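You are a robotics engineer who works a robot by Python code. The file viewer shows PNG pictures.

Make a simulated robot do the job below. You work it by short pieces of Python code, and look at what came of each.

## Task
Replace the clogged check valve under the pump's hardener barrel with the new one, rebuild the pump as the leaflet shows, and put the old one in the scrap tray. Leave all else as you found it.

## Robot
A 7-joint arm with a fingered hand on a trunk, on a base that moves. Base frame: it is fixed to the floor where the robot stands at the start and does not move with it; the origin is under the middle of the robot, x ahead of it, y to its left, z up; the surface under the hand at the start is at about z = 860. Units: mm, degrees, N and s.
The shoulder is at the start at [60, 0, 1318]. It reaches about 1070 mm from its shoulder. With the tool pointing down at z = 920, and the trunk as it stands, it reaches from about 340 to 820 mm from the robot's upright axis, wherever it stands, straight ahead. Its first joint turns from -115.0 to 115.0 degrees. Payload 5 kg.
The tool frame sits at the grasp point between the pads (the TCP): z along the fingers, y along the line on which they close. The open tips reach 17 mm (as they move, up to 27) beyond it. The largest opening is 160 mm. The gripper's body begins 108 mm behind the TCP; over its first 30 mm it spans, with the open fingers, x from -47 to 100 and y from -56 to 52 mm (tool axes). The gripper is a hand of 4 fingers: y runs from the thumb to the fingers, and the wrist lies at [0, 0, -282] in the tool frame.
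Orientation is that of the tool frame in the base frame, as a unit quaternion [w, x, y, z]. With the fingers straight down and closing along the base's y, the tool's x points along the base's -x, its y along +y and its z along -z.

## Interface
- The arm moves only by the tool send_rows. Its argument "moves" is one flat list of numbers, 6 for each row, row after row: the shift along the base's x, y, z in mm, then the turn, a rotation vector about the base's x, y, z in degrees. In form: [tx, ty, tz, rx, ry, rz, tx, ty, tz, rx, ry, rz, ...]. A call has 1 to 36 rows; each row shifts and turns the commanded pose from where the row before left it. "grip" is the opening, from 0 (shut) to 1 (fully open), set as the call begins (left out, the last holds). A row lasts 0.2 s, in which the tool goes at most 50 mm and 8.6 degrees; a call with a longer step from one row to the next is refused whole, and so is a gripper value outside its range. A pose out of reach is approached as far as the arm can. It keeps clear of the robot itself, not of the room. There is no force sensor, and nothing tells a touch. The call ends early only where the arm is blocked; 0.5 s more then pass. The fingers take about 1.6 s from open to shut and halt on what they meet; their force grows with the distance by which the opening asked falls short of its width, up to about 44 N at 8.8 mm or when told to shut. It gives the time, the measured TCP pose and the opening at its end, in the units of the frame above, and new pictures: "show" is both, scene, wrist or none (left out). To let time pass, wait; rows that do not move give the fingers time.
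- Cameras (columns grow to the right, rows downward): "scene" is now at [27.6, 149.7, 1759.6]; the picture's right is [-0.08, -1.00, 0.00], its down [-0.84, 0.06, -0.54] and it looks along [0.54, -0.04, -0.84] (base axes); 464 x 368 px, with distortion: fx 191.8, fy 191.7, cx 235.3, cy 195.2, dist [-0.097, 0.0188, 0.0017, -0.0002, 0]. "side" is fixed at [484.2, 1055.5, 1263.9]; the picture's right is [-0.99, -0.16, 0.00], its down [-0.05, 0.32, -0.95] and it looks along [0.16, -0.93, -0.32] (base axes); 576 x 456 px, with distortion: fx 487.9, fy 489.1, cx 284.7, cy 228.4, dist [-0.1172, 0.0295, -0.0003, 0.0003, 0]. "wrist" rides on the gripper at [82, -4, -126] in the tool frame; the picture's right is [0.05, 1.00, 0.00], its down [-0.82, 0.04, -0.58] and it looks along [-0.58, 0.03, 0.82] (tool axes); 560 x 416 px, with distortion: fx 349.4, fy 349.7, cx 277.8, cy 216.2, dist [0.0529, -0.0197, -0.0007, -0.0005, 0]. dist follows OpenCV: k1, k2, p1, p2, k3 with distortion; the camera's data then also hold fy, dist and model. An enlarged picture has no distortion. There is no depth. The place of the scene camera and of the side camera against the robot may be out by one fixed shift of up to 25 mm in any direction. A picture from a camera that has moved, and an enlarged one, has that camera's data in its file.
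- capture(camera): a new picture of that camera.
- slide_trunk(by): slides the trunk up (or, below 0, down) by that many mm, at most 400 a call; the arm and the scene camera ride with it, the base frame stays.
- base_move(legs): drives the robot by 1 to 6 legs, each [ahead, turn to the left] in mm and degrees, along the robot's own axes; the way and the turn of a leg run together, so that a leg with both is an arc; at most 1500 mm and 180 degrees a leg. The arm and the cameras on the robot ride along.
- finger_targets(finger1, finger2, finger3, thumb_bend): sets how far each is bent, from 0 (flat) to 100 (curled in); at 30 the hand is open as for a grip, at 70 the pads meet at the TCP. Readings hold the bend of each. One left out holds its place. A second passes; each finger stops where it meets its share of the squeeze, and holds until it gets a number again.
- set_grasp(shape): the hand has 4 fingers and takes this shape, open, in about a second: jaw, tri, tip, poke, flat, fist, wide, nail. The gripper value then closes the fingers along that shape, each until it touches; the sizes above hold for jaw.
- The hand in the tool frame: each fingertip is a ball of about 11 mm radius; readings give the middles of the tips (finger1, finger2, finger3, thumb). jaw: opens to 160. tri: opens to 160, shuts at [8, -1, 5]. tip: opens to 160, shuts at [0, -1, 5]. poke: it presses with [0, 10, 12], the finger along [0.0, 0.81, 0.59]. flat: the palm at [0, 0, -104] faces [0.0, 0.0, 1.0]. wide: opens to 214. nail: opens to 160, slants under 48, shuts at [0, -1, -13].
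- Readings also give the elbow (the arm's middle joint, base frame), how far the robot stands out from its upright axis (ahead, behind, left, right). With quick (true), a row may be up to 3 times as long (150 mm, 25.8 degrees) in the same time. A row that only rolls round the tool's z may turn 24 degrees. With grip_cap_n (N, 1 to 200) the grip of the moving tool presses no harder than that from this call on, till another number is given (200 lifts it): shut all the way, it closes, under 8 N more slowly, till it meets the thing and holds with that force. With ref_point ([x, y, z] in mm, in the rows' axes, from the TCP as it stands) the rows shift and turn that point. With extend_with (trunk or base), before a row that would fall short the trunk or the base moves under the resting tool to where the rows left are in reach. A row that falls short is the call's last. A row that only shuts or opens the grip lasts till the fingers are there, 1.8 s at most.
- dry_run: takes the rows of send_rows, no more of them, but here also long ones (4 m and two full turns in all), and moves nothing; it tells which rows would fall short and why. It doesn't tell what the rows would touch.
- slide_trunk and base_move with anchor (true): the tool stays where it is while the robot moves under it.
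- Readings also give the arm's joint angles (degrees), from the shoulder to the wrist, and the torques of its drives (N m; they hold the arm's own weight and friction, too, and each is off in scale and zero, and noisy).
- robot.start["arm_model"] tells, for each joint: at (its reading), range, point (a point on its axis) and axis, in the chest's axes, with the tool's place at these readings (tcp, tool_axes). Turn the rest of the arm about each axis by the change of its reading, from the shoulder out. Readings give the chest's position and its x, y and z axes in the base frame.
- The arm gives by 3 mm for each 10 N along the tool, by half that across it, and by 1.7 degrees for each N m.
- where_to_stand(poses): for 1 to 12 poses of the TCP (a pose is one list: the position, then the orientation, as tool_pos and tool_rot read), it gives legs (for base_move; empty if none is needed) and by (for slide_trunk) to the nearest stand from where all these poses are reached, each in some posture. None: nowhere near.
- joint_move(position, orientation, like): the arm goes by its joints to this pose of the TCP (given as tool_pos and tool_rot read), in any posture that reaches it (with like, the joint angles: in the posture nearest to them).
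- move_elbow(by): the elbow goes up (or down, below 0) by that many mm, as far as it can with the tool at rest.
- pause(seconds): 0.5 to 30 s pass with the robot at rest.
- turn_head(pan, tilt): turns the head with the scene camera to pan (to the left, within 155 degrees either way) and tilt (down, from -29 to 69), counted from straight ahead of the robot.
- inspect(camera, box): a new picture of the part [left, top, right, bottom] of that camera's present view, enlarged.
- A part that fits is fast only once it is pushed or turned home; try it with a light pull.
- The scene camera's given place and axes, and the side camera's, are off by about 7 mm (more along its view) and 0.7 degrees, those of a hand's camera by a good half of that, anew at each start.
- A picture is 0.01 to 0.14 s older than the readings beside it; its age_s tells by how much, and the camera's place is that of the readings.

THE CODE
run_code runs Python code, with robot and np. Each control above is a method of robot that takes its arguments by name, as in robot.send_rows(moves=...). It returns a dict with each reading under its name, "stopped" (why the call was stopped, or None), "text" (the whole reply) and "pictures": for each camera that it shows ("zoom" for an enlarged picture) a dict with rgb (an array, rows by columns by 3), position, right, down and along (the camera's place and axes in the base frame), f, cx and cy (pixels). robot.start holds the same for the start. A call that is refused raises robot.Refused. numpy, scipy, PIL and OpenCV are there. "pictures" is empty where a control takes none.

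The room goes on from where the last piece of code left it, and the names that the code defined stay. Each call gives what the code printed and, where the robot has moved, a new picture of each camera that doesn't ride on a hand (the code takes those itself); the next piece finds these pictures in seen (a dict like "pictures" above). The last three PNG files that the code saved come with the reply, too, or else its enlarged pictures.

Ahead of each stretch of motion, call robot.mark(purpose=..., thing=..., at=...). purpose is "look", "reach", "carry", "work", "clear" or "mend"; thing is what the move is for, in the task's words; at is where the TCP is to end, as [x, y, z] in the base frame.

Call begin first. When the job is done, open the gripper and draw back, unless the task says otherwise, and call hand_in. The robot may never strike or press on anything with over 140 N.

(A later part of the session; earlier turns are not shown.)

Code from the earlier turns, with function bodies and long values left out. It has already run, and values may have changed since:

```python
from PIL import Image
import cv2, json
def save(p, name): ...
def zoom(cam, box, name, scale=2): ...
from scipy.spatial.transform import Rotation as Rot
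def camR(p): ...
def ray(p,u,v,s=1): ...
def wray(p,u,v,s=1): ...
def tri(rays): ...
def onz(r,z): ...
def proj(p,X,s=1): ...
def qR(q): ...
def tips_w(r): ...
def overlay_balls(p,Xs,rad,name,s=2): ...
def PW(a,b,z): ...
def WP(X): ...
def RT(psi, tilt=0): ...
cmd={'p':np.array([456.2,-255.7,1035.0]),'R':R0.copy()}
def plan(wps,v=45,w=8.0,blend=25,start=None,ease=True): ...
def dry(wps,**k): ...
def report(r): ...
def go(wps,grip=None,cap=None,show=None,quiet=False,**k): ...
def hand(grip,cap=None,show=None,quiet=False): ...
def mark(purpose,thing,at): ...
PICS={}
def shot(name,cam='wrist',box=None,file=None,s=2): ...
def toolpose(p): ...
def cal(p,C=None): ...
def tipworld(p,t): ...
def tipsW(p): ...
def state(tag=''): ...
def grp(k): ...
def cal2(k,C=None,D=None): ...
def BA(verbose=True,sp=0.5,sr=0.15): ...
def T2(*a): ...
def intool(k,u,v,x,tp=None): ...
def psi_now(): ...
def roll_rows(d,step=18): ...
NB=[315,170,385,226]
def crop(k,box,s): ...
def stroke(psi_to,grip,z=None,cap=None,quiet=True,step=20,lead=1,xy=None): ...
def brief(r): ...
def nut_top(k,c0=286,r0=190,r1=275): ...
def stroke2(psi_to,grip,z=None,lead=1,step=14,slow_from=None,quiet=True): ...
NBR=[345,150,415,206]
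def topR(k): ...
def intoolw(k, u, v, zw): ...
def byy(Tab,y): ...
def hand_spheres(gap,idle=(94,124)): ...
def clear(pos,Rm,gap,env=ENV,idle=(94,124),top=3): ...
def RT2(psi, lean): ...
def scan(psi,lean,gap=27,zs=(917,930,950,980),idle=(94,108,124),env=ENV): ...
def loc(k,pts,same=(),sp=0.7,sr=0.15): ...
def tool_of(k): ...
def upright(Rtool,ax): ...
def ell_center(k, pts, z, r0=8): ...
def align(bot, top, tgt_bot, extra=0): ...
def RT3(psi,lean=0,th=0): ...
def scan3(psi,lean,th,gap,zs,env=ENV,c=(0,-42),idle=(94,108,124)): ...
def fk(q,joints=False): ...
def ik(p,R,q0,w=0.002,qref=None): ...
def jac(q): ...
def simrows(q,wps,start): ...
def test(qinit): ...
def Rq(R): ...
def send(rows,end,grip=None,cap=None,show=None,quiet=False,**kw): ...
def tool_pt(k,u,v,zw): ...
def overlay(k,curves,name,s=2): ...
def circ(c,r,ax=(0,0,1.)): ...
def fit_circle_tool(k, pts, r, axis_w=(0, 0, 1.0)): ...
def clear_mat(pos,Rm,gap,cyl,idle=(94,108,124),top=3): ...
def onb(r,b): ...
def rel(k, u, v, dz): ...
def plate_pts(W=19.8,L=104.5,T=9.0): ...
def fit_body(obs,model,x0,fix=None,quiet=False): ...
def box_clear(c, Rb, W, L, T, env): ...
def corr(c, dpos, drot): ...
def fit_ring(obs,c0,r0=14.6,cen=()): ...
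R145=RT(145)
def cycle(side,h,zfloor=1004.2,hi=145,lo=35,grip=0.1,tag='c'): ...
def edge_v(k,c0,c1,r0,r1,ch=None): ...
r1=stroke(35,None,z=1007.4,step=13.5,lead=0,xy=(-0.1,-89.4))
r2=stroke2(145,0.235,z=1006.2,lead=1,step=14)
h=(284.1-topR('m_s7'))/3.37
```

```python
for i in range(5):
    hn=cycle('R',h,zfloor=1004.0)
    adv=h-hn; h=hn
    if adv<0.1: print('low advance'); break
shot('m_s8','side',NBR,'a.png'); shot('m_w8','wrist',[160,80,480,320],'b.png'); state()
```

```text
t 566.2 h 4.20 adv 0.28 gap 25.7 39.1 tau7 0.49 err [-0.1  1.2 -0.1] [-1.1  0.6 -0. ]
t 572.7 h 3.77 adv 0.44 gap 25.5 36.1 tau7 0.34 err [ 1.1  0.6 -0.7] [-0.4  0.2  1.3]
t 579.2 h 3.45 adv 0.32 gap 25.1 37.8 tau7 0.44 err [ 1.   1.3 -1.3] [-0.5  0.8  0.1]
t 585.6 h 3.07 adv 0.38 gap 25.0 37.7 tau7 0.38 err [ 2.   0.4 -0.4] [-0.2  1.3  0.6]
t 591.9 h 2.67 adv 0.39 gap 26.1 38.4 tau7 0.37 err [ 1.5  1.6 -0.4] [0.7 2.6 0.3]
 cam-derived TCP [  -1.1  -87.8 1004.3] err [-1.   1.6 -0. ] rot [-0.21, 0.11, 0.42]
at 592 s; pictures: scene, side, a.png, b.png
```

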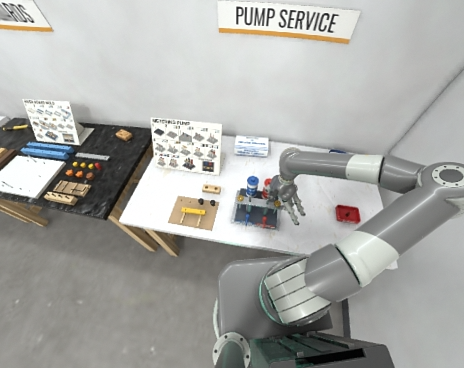

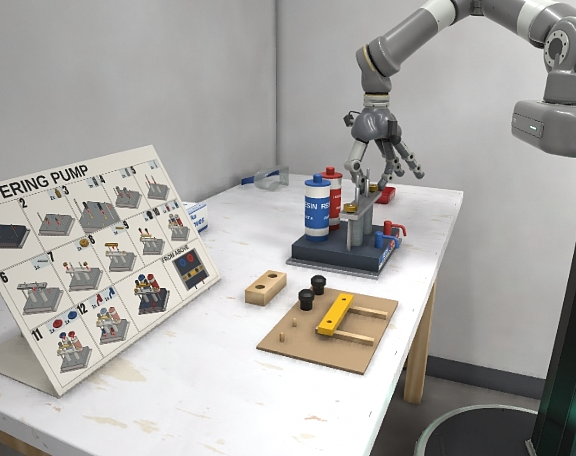

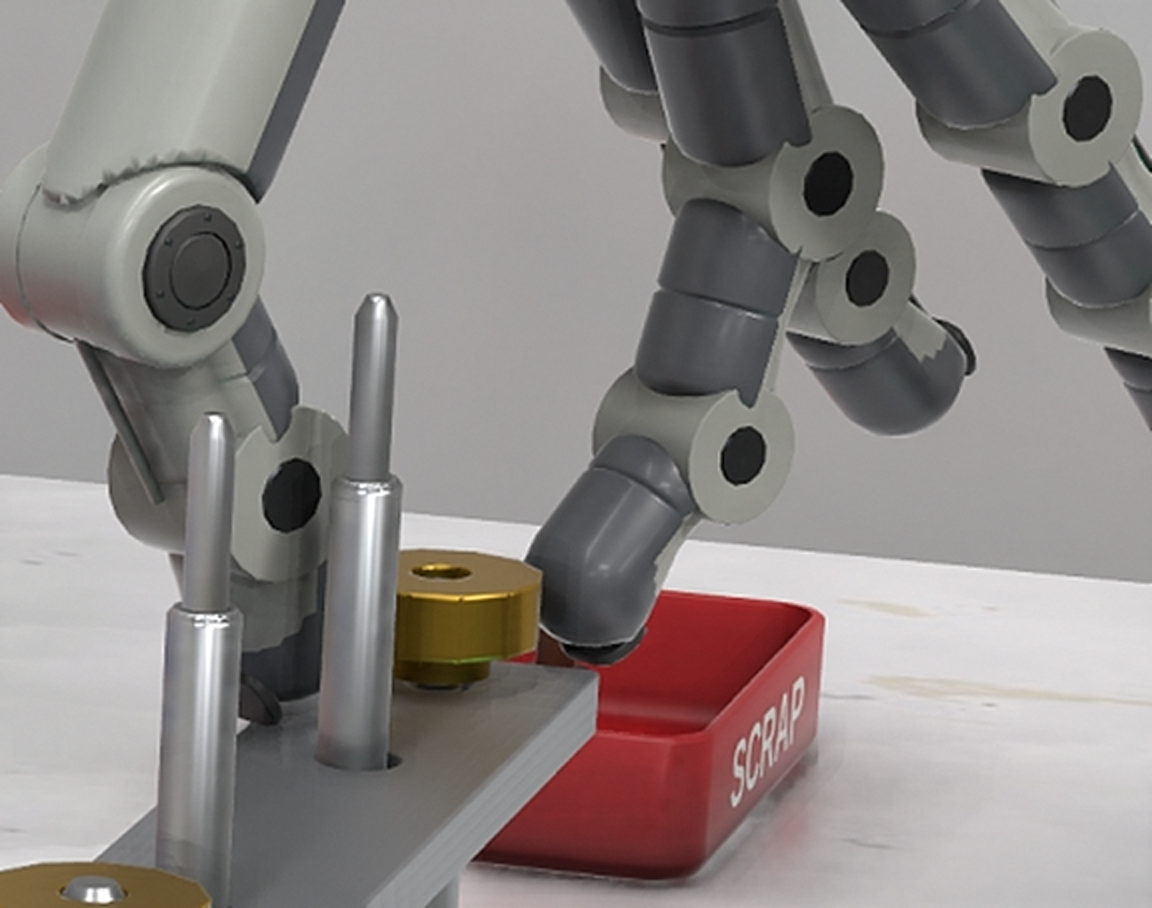

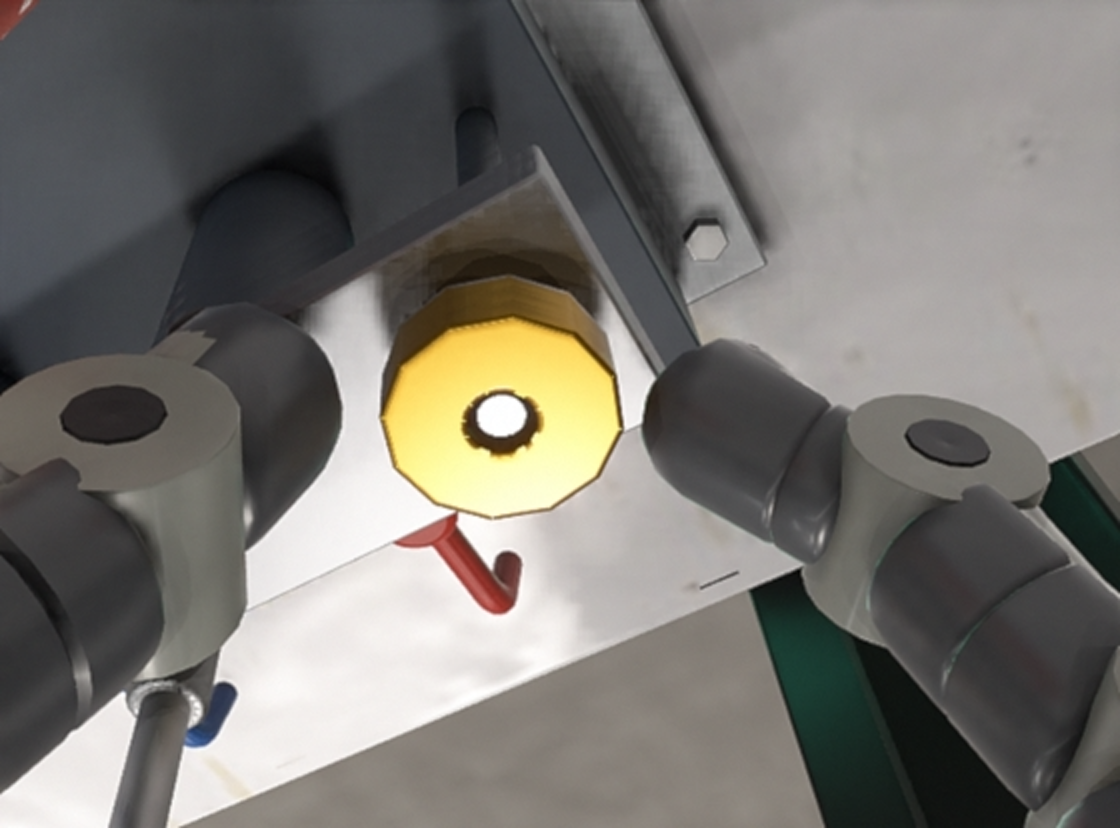

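```python
for i in range(6):
    hn=cycle('R',h,zfloor=1004.2)
    adv=h-hn; h=hn
    if adv<0.1: print('low advance'); break
shot('m_s9','side',NBR,'a.png'); shot('m_w9','wrist',[160,80,480,320],'b.png'); state()
```

```text
t 598.1 h 2.38 adv 0.30 gap 27.9 38.5 tau7 0.48 err [ 0.2  0.2 -0.6] [ 3.9 -0.5  0.3]
t 604.6 h 2.07 adv 0.31 gap 27.7 37.1 tau7 0.34 err [-4.7 -2.8 -0.8] [ 0.3  0.8 -0.7]
t 610.8 h 1.66 adv 0.40 gap 26.4 38.4 tau7 0.4 err [ 0.2  2.1 -0.7] [ 0.5  1.7 -0.1]
t 617.1 h 1.24 adv 0.42 gap 26.6 39.1 tau7 0.48 err [ 0.6  0.7 -1.5] [3.7 0.4 0. ]
t 623.4 h 0.92 adv 0.32 gap 26.4 38.3 tau7 0.35 err [-4.3 -1.5  0.2] [-0.5  1.5 -0.3]
t 629.7 h 0.55 adv 0.37 gap 27.3 38.0 tau7 0.36 err [ 1.1  2.3 -0.6] [ 0.3  1.1 -0.2]
 cam-derived TCP [  -0.3  -87.5 1004.1] err [-0.2  1.9 -0.1] rot [-0.11, -0.15, 0.19]
at 630 s; pictures: scene, side, a.png, b.png
```

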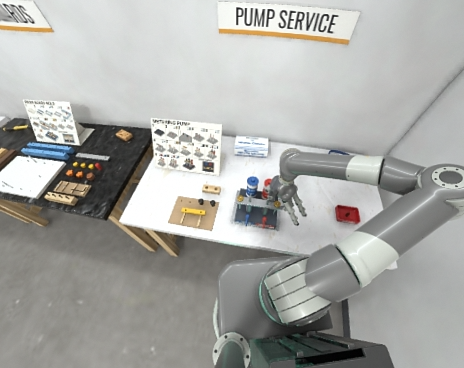

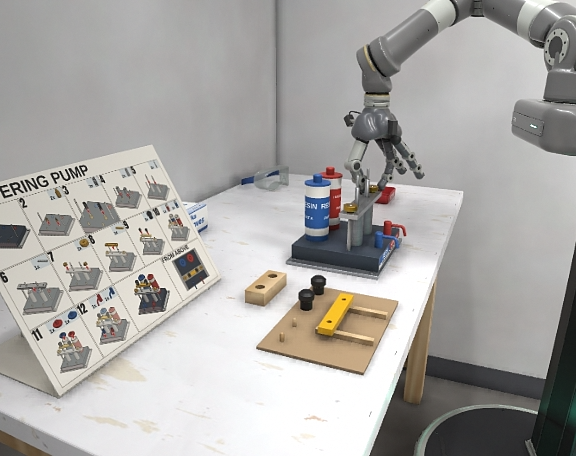

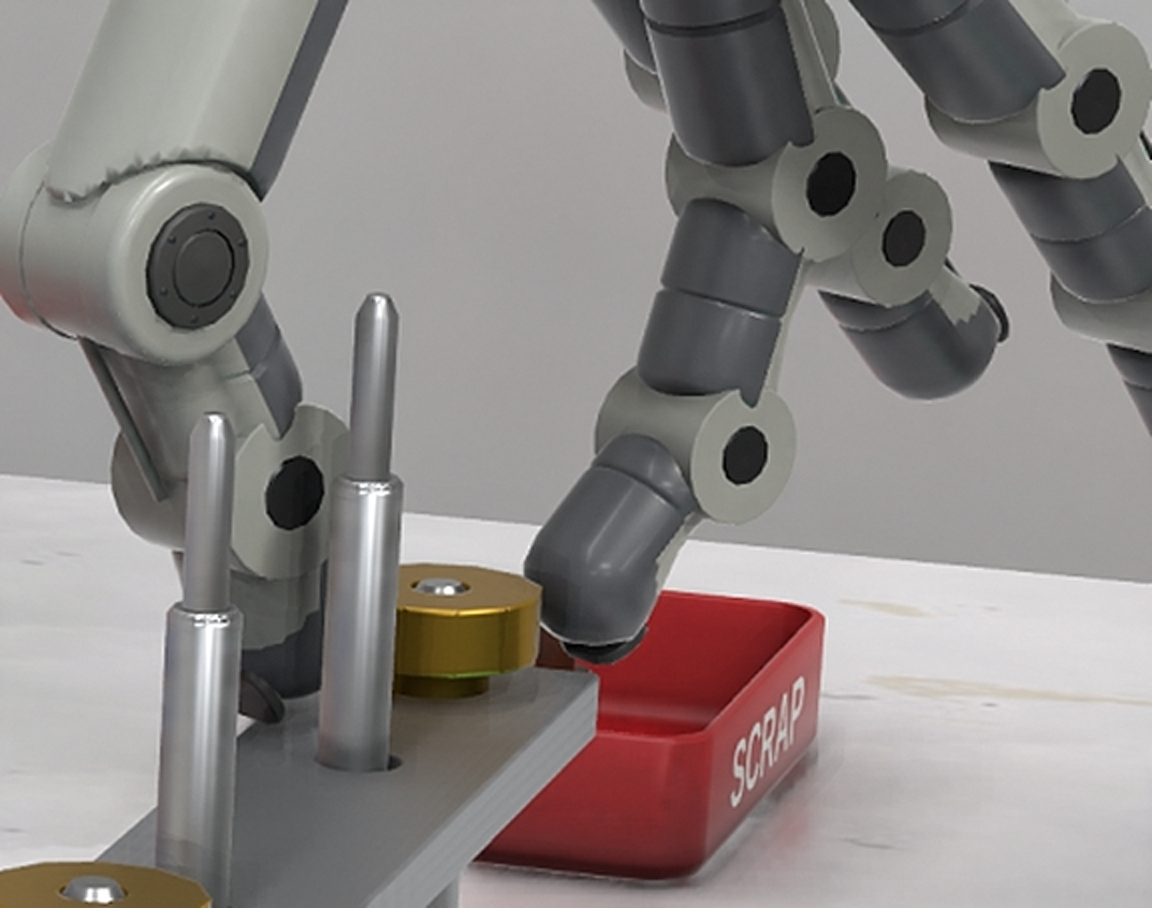

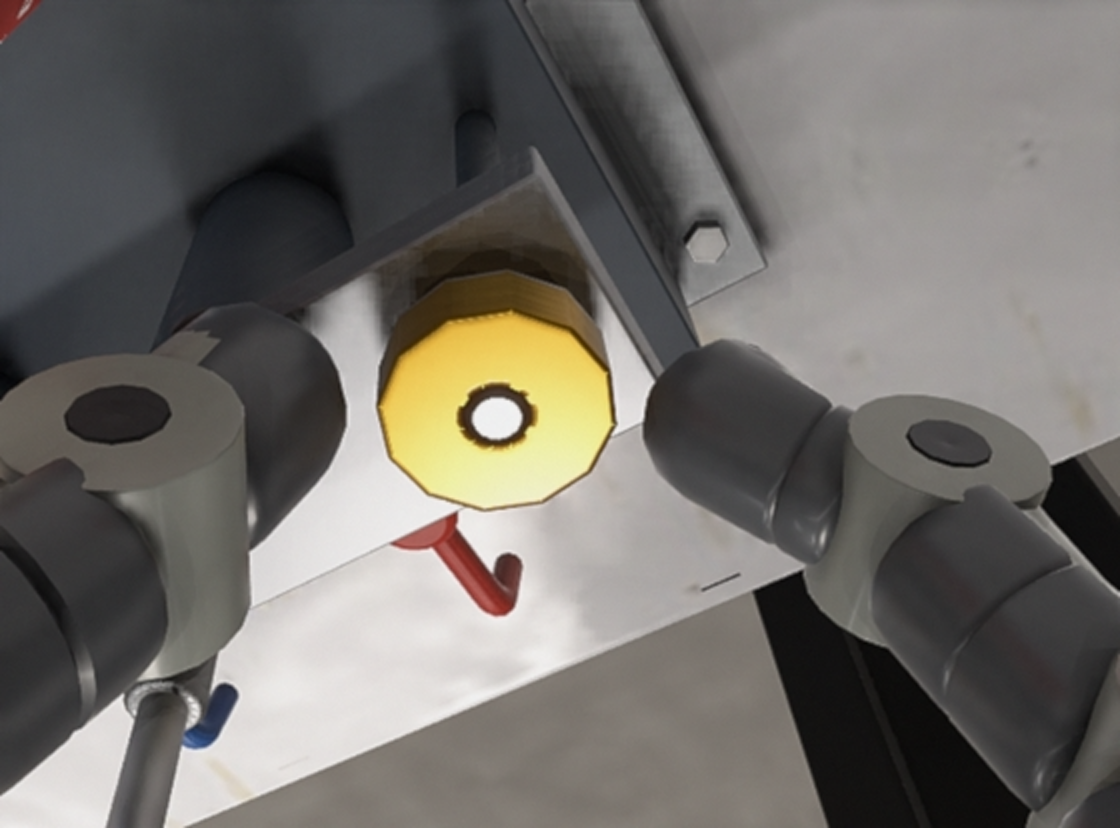

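```python
h=cycle('R',h,zfloor=1004.2)
shot('m_s10','side',NBR); shot('m_w10','wrist',[160,80,480,320],'b.png')
hand_cap=30
rows=np.zeros((2,6))
# firm stroke in one call, cap 30
ps=psi_now(); d=35-ps; n=10; a=np.r_[-6,np.full(n,(d+12)/n),-6]; rr=np.zeros((len(a),6)); rr[:,5]=a; rr[0,2]=-0.3
end={'p':cmd['p']+[0,0,-0.3],'R':Rot.from_euler('z',d,degrees=True).as_matrix()@cmd['R']}
r=send(np.vstack([rows,rr]),end,0.08,30,None,False)
shot('m_s11','side',NBR,'a.png'); shot('m_w11','wrist',[160,80,480,320],'c.png')
print([(k,round((284.1-topR(k))/3.37,2)) for k in ['m_s9','m_s10','m_s11']])
```

```text
t 636.0 h 0.20 adv 0.35 gap 27.1 37.8 tau7 0.36 err [ 0.9  1.1 -1.1] [ 1.2  1.2 -0.5]
t 639.6 stop None pump [  -0.6  -88.3 1002.8] err(pump) [-0.5  1.1 -1.1] rot [0.0, 0.0, -0.01] gap 23.4
  tips [[30.1, 94.7, 4.9], [0.4, 18.7, 5.1], [-30.2, 94.9, 5.0], [0.4, -22.1, 2.8]] bend [27.0, 66.0, 27.0, 64.0]
  q [62.5, 47.4, 56.7, 128.5, 127.2, -49.4, 124.5] tau [-1.17, -19.23, 8.13, -2.15, 0.75, 0.23, 0.53]
[('m_s9', np.float64(0.55)), ('m_s10', np.float64(0.21)), ('m_s11', np.float64(-2.27))]
at 640 s; pictures: scene, side, b.png, a.png, c.png
```

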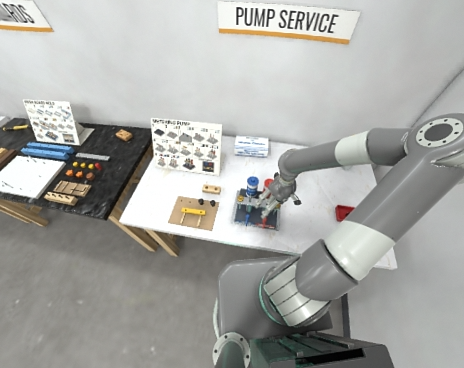

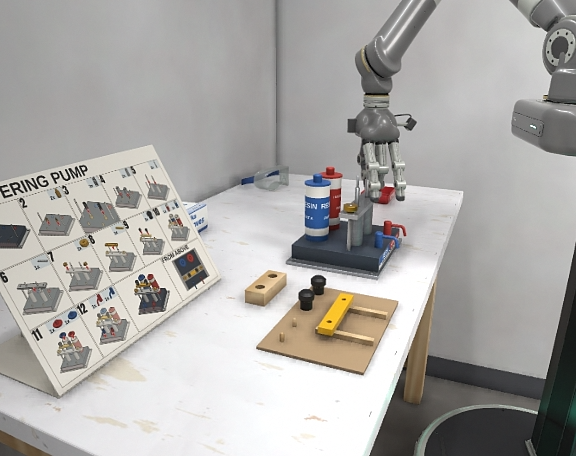

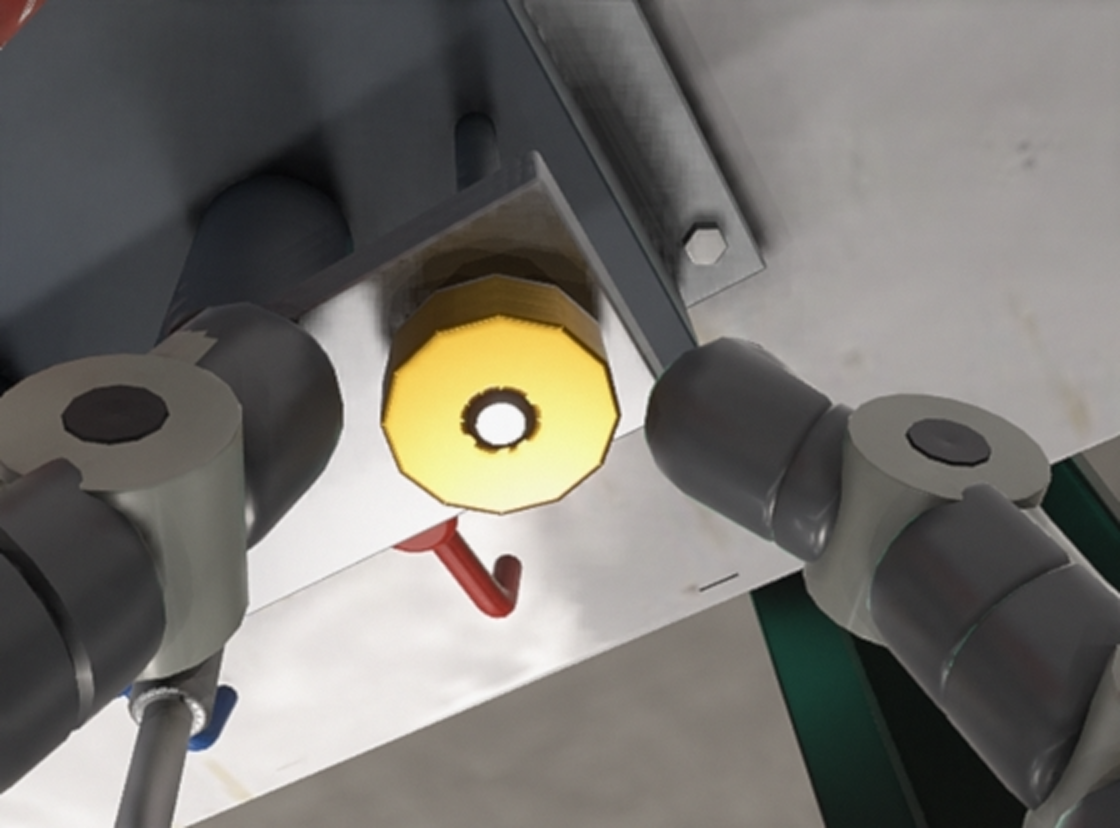

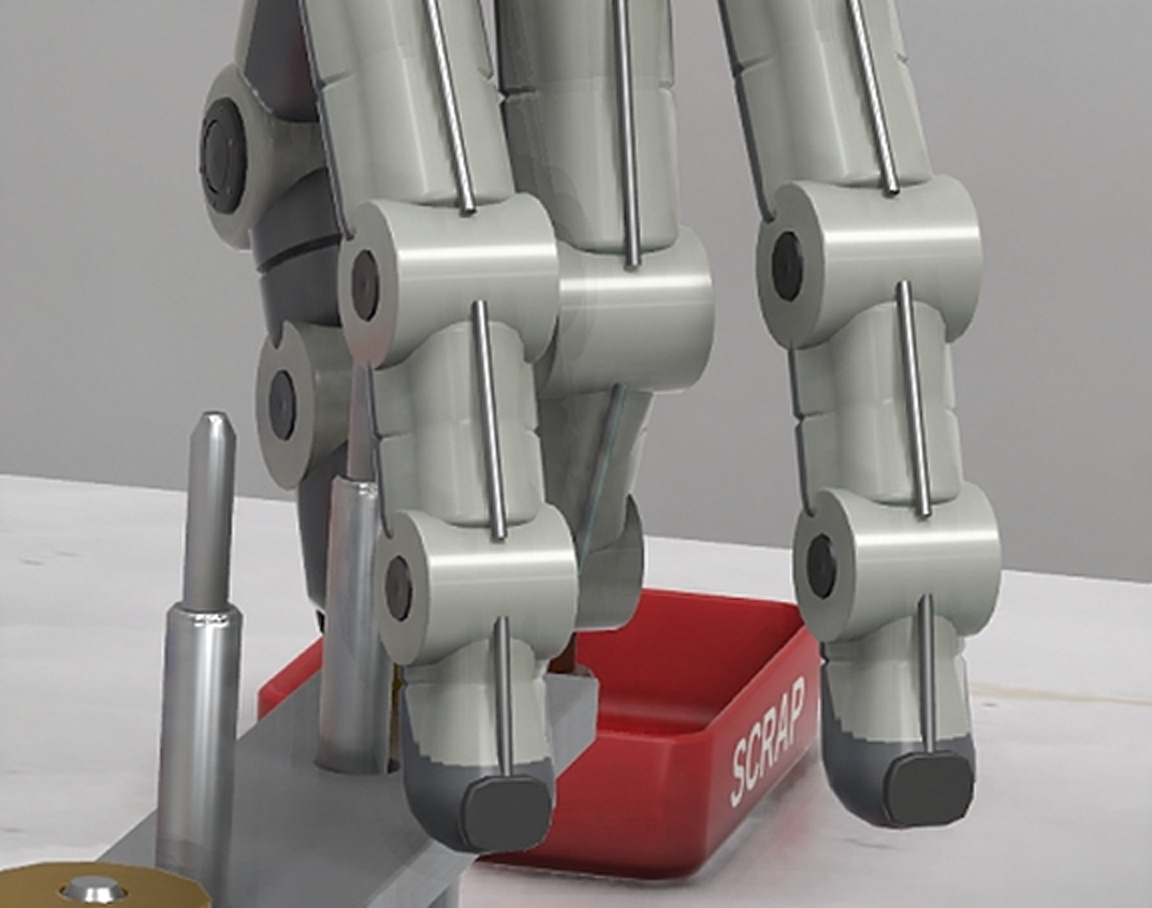

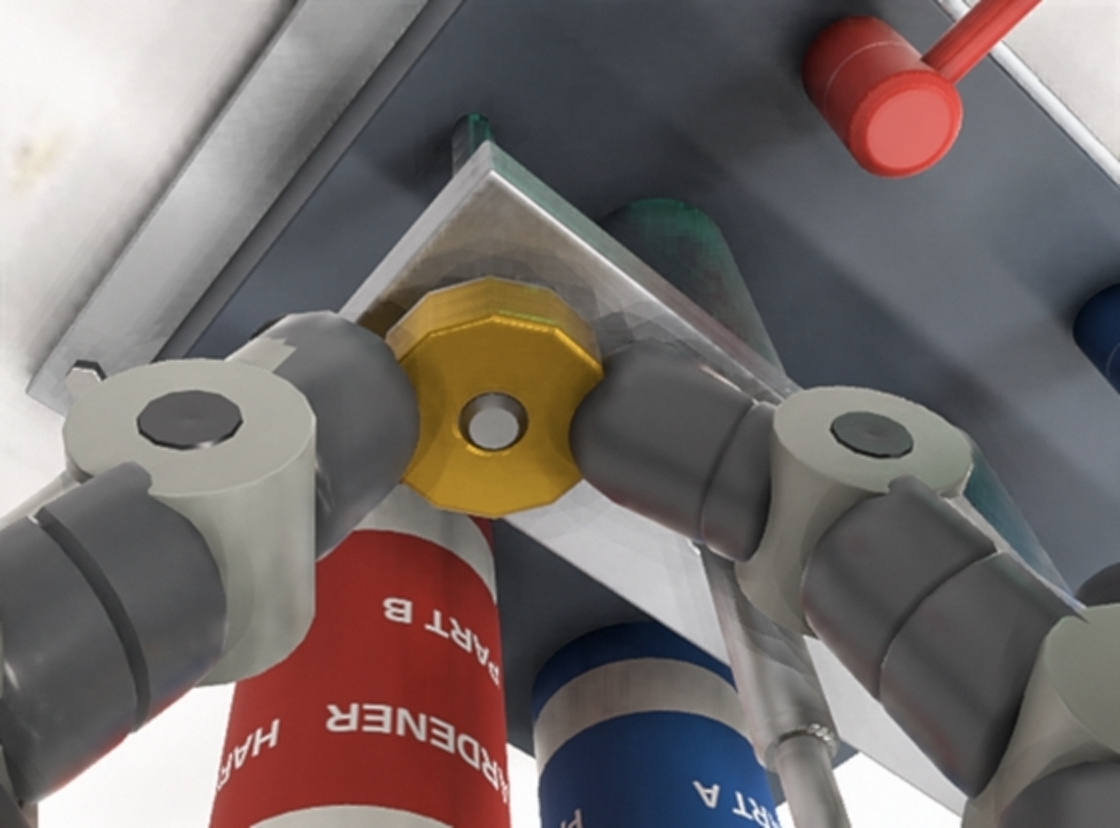

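```python
r2=stroke2(145,0.235,z=1004.0,lead=2,step=14); report(r2)
shot('m_s12','side',NBR,'a.png'); shot('m_w12','wrist',[160,80,480,320],'b.png'); shot('n_s14','side',NB,'c.png')
print([(k,round((284.1-topR(k))/3.37,2)) for k in ['m_s9','m_s10','m_s12']])
print([(k,round((269.21-nut_top(k))/3.85,2)) for k in ['n_s12','n_s13','n_s14']])
print([k for k in PICS if PICS[k]['cam']=='side'][:60])
```

```text
t 643.1 stop None pump [   1.1  -88.7 1003.8] err(pump) [ 1.2  0.7 -0.2] rot [-0.09, 0.13, 0.21] gap 36.3
  tips [[29.7, 125.3, -15.8], [0.0, 28.9, 6.0], [-30.3, 125.1, -14.9], [0.8, -32.6, 4.4]] bend [2.0, 61.0, 1.0, 61.0]
  q [73.3, 67.0, 73.2, 128.4, 119.9, -74.5, 29.6] tau [-0.46, -20.12, 10.17, -1.4, 0.04, -0.15, 0.43]
[('m_s9', np.float64(0.55)), ('m_s10', np.float64(0.21)), ('m_s12', np.float64(-0.02))]
[('n_s12', np.float64(0.01)), ('n_s13', np.float64(-0.01)), ('n_s14', np.float64(0.06))]
['s1', 'zS1', 'zS2', 'zS3', 'zH2', 'k2s', 'k3s', 'm1s', 'm1t', 'm2s', 'm3s', 'kl3', 'y0s', 'y3s', 'y4s', 'y5s', 't0s', 't1s', 'n3s', 'n4s', 'n5s', 'n7s', 'nL0s', 'nL1s', 'nL2s', 'nL3s', 'nL4s', 'nL5s', 'nL6s', 'nL7s', 'nL8s', 'nL9s', 'nL10s', 'nL11s', 'nL12s', 'nL13s', 'nL14s', 'nl_up', 'nlp0', 'nR0s', 'nR1s', 'nR2s', 'nR3s', 'nR4s', 'nR5s', 'nR6s', 'nR7s', 'nR8s', 'nR9s', 'nR10s', 'nR11s', 'nR12s', 'nR13s', 'nR14s', 'nR15s', 'nR16s', 'nRes', 'p1s', 'p3s', 'p4s']
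at 643 s; pictures: scene, side, a.png, b.png, c.png
```

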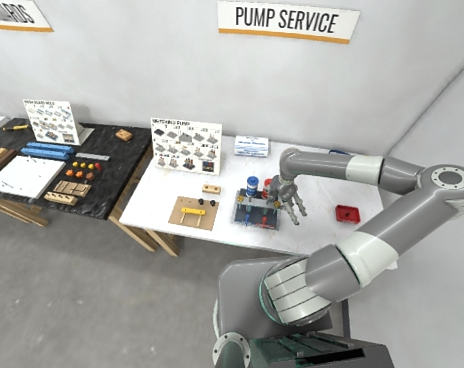

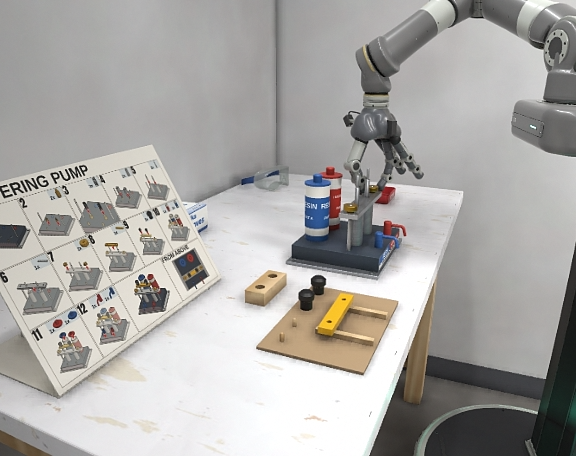

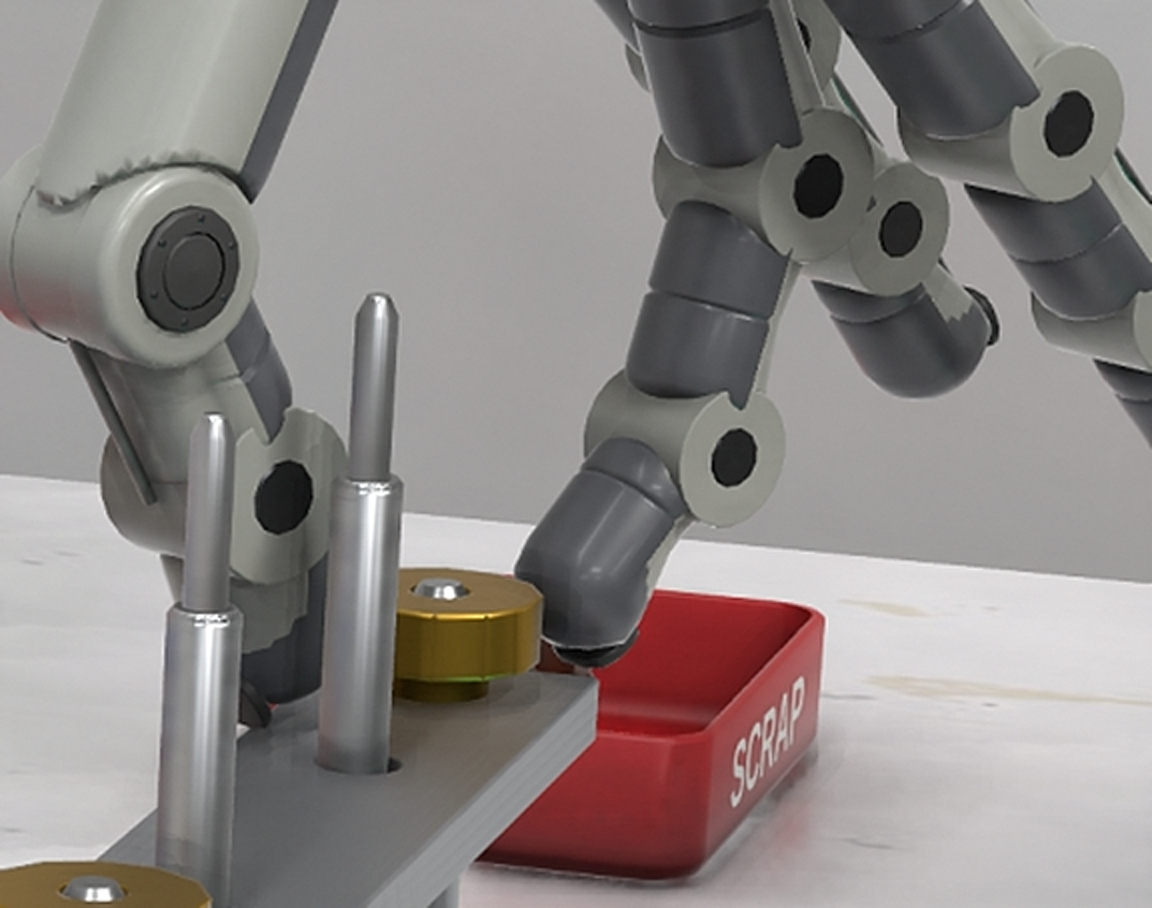

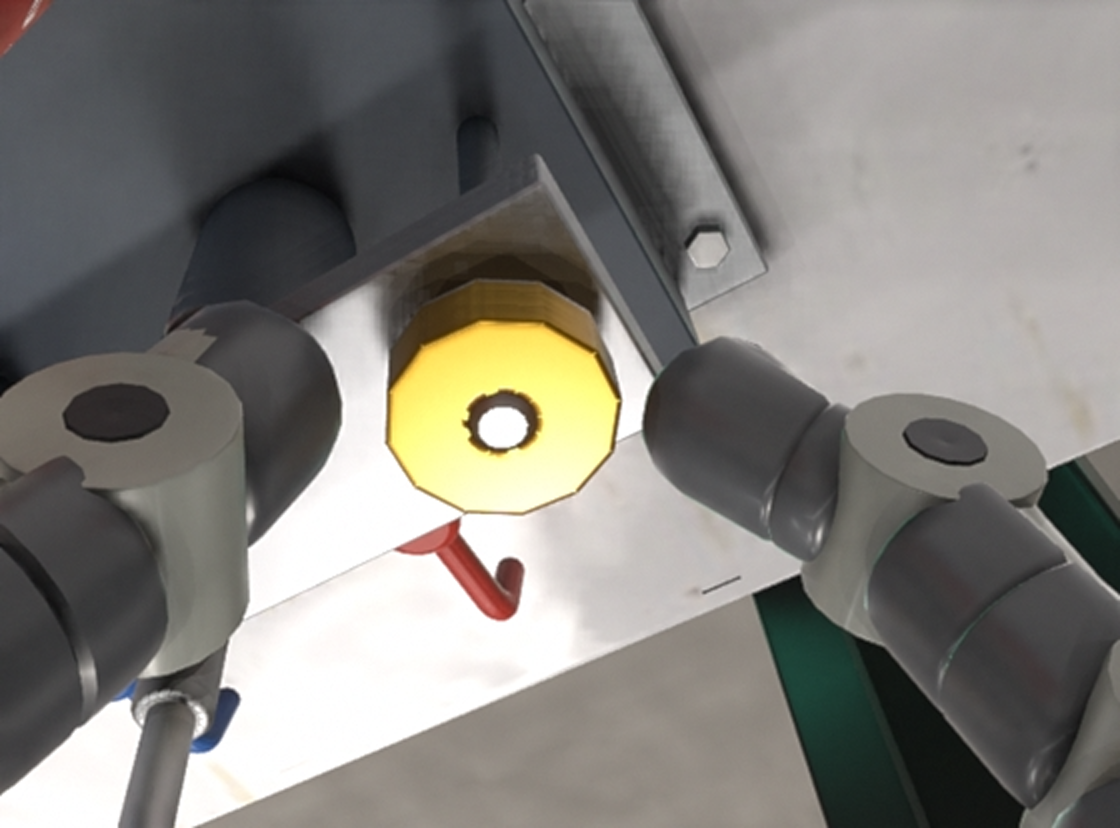

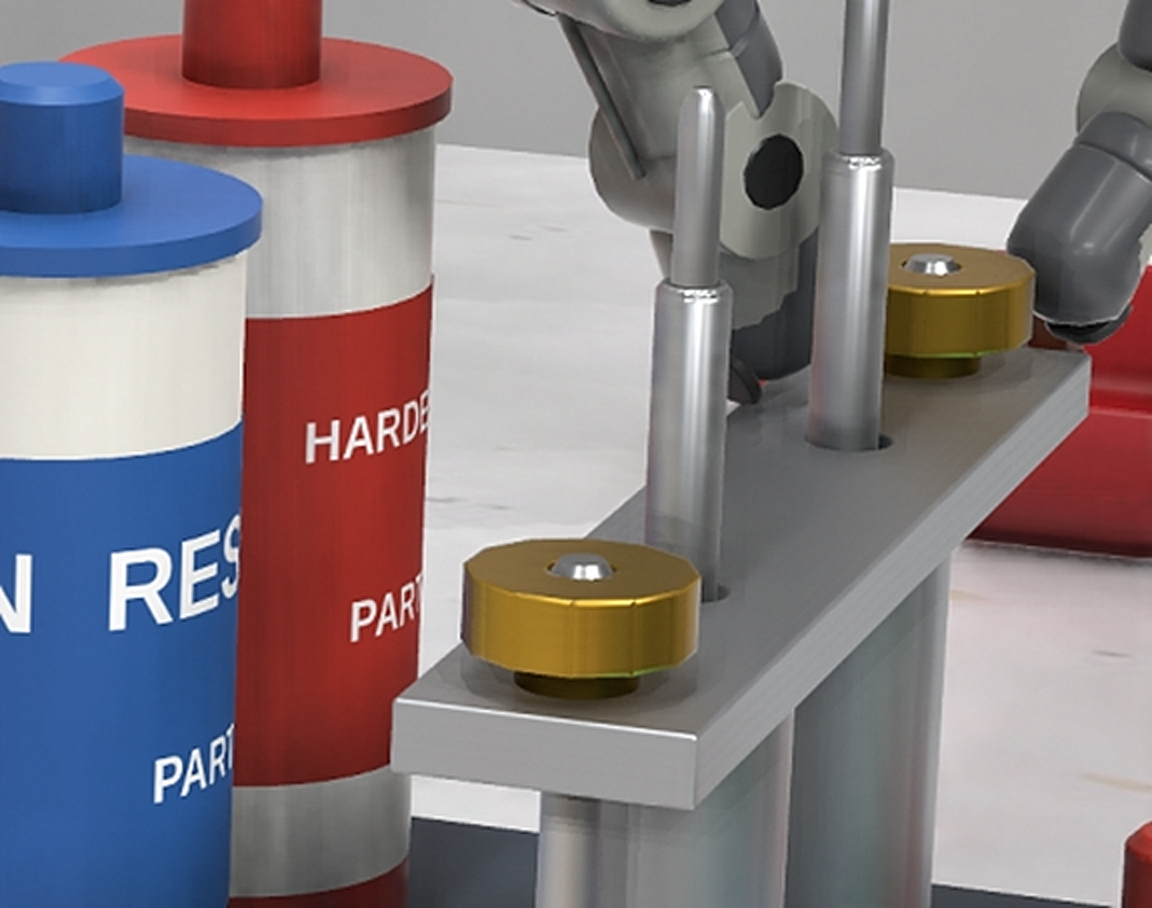

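```python
d=-45; n=4; a=np.r_[-5,np.full(n,(d+10)/n),-5]; rr=np.zeros((len(a),6)); rr[:,5]=a
end={'p':cmd['p'].copy(),'R':Rot.from_euler('z',d,degrees=True).as_matrix()@cmd['R']}
r=send(np.vstack([np.zeros((3,6)),rr]),end,0.08,30,None,False)
shot('m_s13','side',NBR,'a.png'); shot('m_w13','wrist',[160,80,480,320],'b.png')
print([(k,round((284.1-topR(k))/3.37,2)) for k in ['m_s12','m_s13']])
```

```text
t 645.9 stop None pump [  -0.3  -89.4 1003.5] err(pump) [-0.2 -0.  -0.5] rot [-0.19, 0.12, 0.3] gap 20.7
  tips [[30.3, 94.7, 3.7], [-0.1, 18.7, 4.6], [-29.8, 95.1, 5.2], [-0.4, -20.9, 2.3]] bend [27.0, 66.0, 27.0, 65.0]
  q [70.0, 58.9, 67.4, 128.4, 121.6, -64.2, 69.2] tau [-0.24, -19.33, 9.86, -0.04, 0.95, 0.3, 0.58]
[('m_s12', np.float64(-0.02)), ('m_s13', np.float64(-0.17))]
at 646 s; pictures: scene, side, a.png, b.png
```

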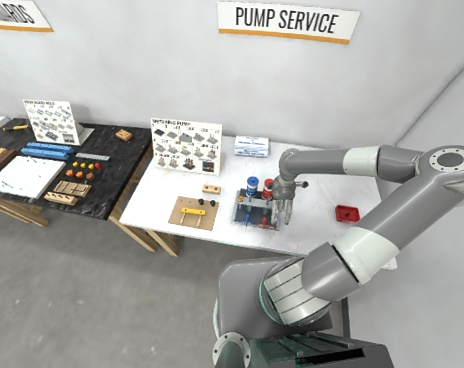

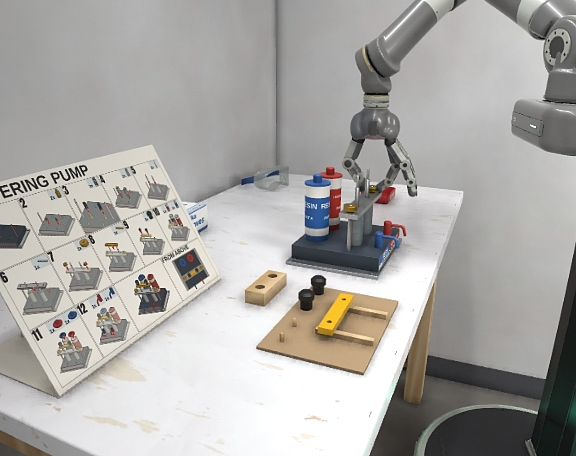

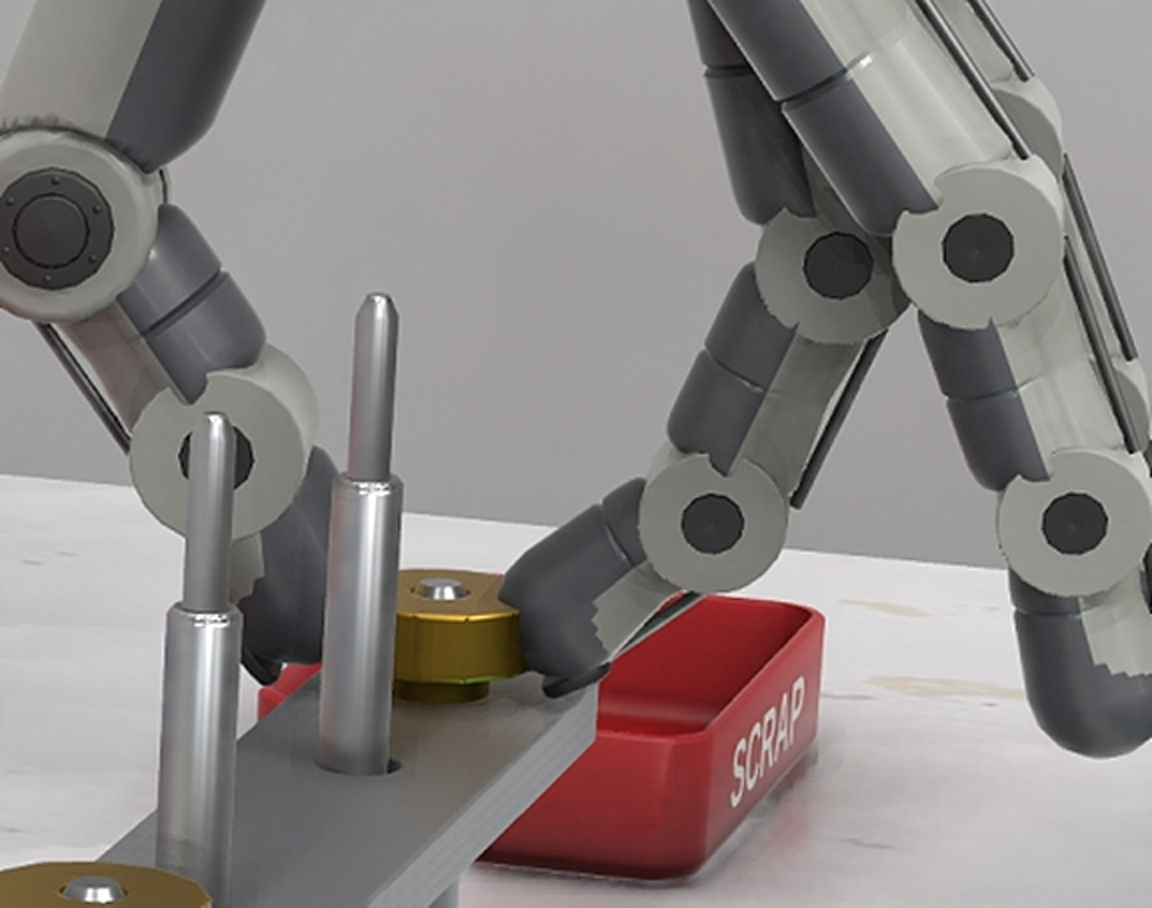

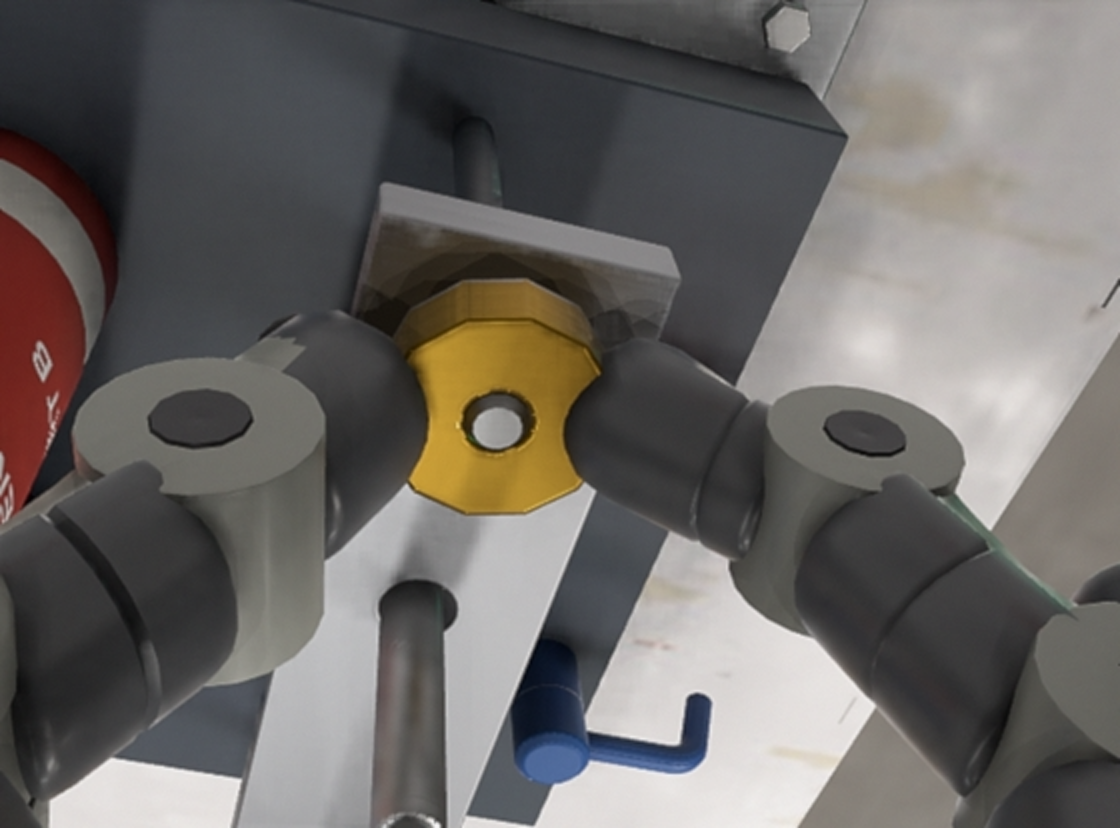

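```python
for k in ['nRes','nR0s','nR1s','nL0s','n7s','n5s','t0s','t1s','m_s12','m_s13','n_s14','n_s12','pl_s13']:
    p=PICS[k]; print(k,p['rgb'].shape,round(p['f'],1),round(p['cx'],1),round(p['cy'],1),p['read']['time'])
def warp_to(k,k0):
    # resample picture k into the view of k0 (same camera place)
    a,b=PICS[k],PICS[k0]; K=lambda p:np.array([[p['f'],0,p['cx']],[0,p.get('fy',p['f']),p['cy']],[0,0,1]])
    H=K(b)@camR(b)@camR(a).T@np.linalg.inv(K(a)); return cv2.warpPerspective(a['rgb'],H,b['rgb'].shape[1::-1],flags=cv2.INTER_CUBIC)
ims=[warp_to(k,'m_s13')[265:375,180:310] for k in ['nL0s','nR0s','m_s12','m_s13']]
Image.fromarray(cv2.resize(np.vstack([np.hstack(ims[:2]),np.hstack(ims[2:])]),None,fx=4,fy=4,interpolation=cv2.INTER_CUBIC)).save('a.png')
```

```text
nRes (454, 576, 3) 3913.6 -482.7 633.8 252.5
nR0s (454, 576, 3) 3913.6 -482.7 633.8 156.2
nR1s (454, 576, 3) 3913.6 -482.7 633.8 162.2
nL0s (454, 576, 3) 3943.8 -242.6 473.9 56.8
n7s (454, 576, 3) 3943.8 -242.6 473.9 50.7
n5s (454, 576, 3) 3943.8 -242.6 473.9 47.4
t0s (454, 576, 3) 1356.5 59.5 449.7 38.3
t1s (454, 576, 3) 1361.5 59.3 393.3 39.8
m_s12 (454, 576, 3) 3913.6 -482.7 633.8 643.1
m_s13 (454, 576, 3) 3913.6 -482.7 633.8 645.9
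n_s14 (454, 576, 3) 3943.8 -242.6 473.9 643.1
n_s12 (454, 576, 3) 3943.8 -242.6 473.9 542.3
pl_s13 (454, 576, 3) 3060.6 -187.7 399.9 437.1
at 646 s; pictures: a.png
```

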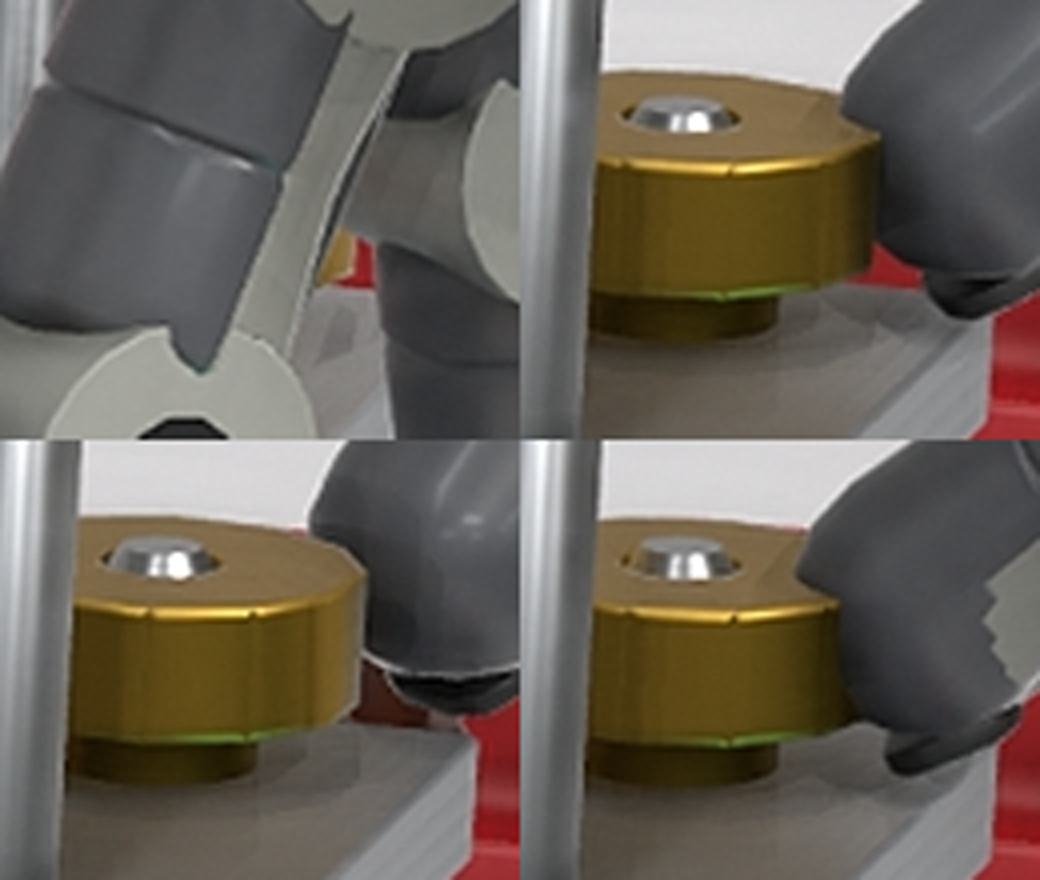

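```python
shot('n_s15','side',NB)
ims=[warp_to(k,'n_s15')[255:415,185:365] for k in ['n5s','n7s','n_s12','n_s15']]
Image.fromarray(cv2.resize(np.vstack([np.hstack(ims[:2]),np.hstack(ims[2:])]),None,fx=3,fy=3,interpolation=cv2.INTER_CUBIC)).save('a.png')
for k in ['n5s','n7s','nL0s','n_s12','n_s14','n_s15']:
    print(k,round(nut_top(k),2),'frontTop',edge_v(k,275,310,294,308),'frontBot',edge_v(k,275,305,330,344),'plateTop',edge_v(k,230,300,350,372),'plateBot',edge_v(k,215,260,380,400))
```

```text
n5s 70.0 frontTop 297.47 frontBot 337.65 plateTop 354.52 plateBot 393.3
n7s 267.84 frontTop 298.2 frontBot 336.9 plateTop 355.6 plateBot 391.57
nL0s 266.59 frontTop 299.59 frontBot 335.84 plateTop 358.51 plateBot 391.61
n_s12 269.19 frontTop 302.61 frontBot 338.9 plateTop 355.42 plateBot 391.49
n_s14 268.97 frontTop 299.29 frontBot 338.15 plateTop 353.59 plateBot 391.64
n_s15 269.2 frontTop 299.7 frontBot 338.65 plateTop 353.69 plateBot 391.55
at 646 s; pictures: a.png
```

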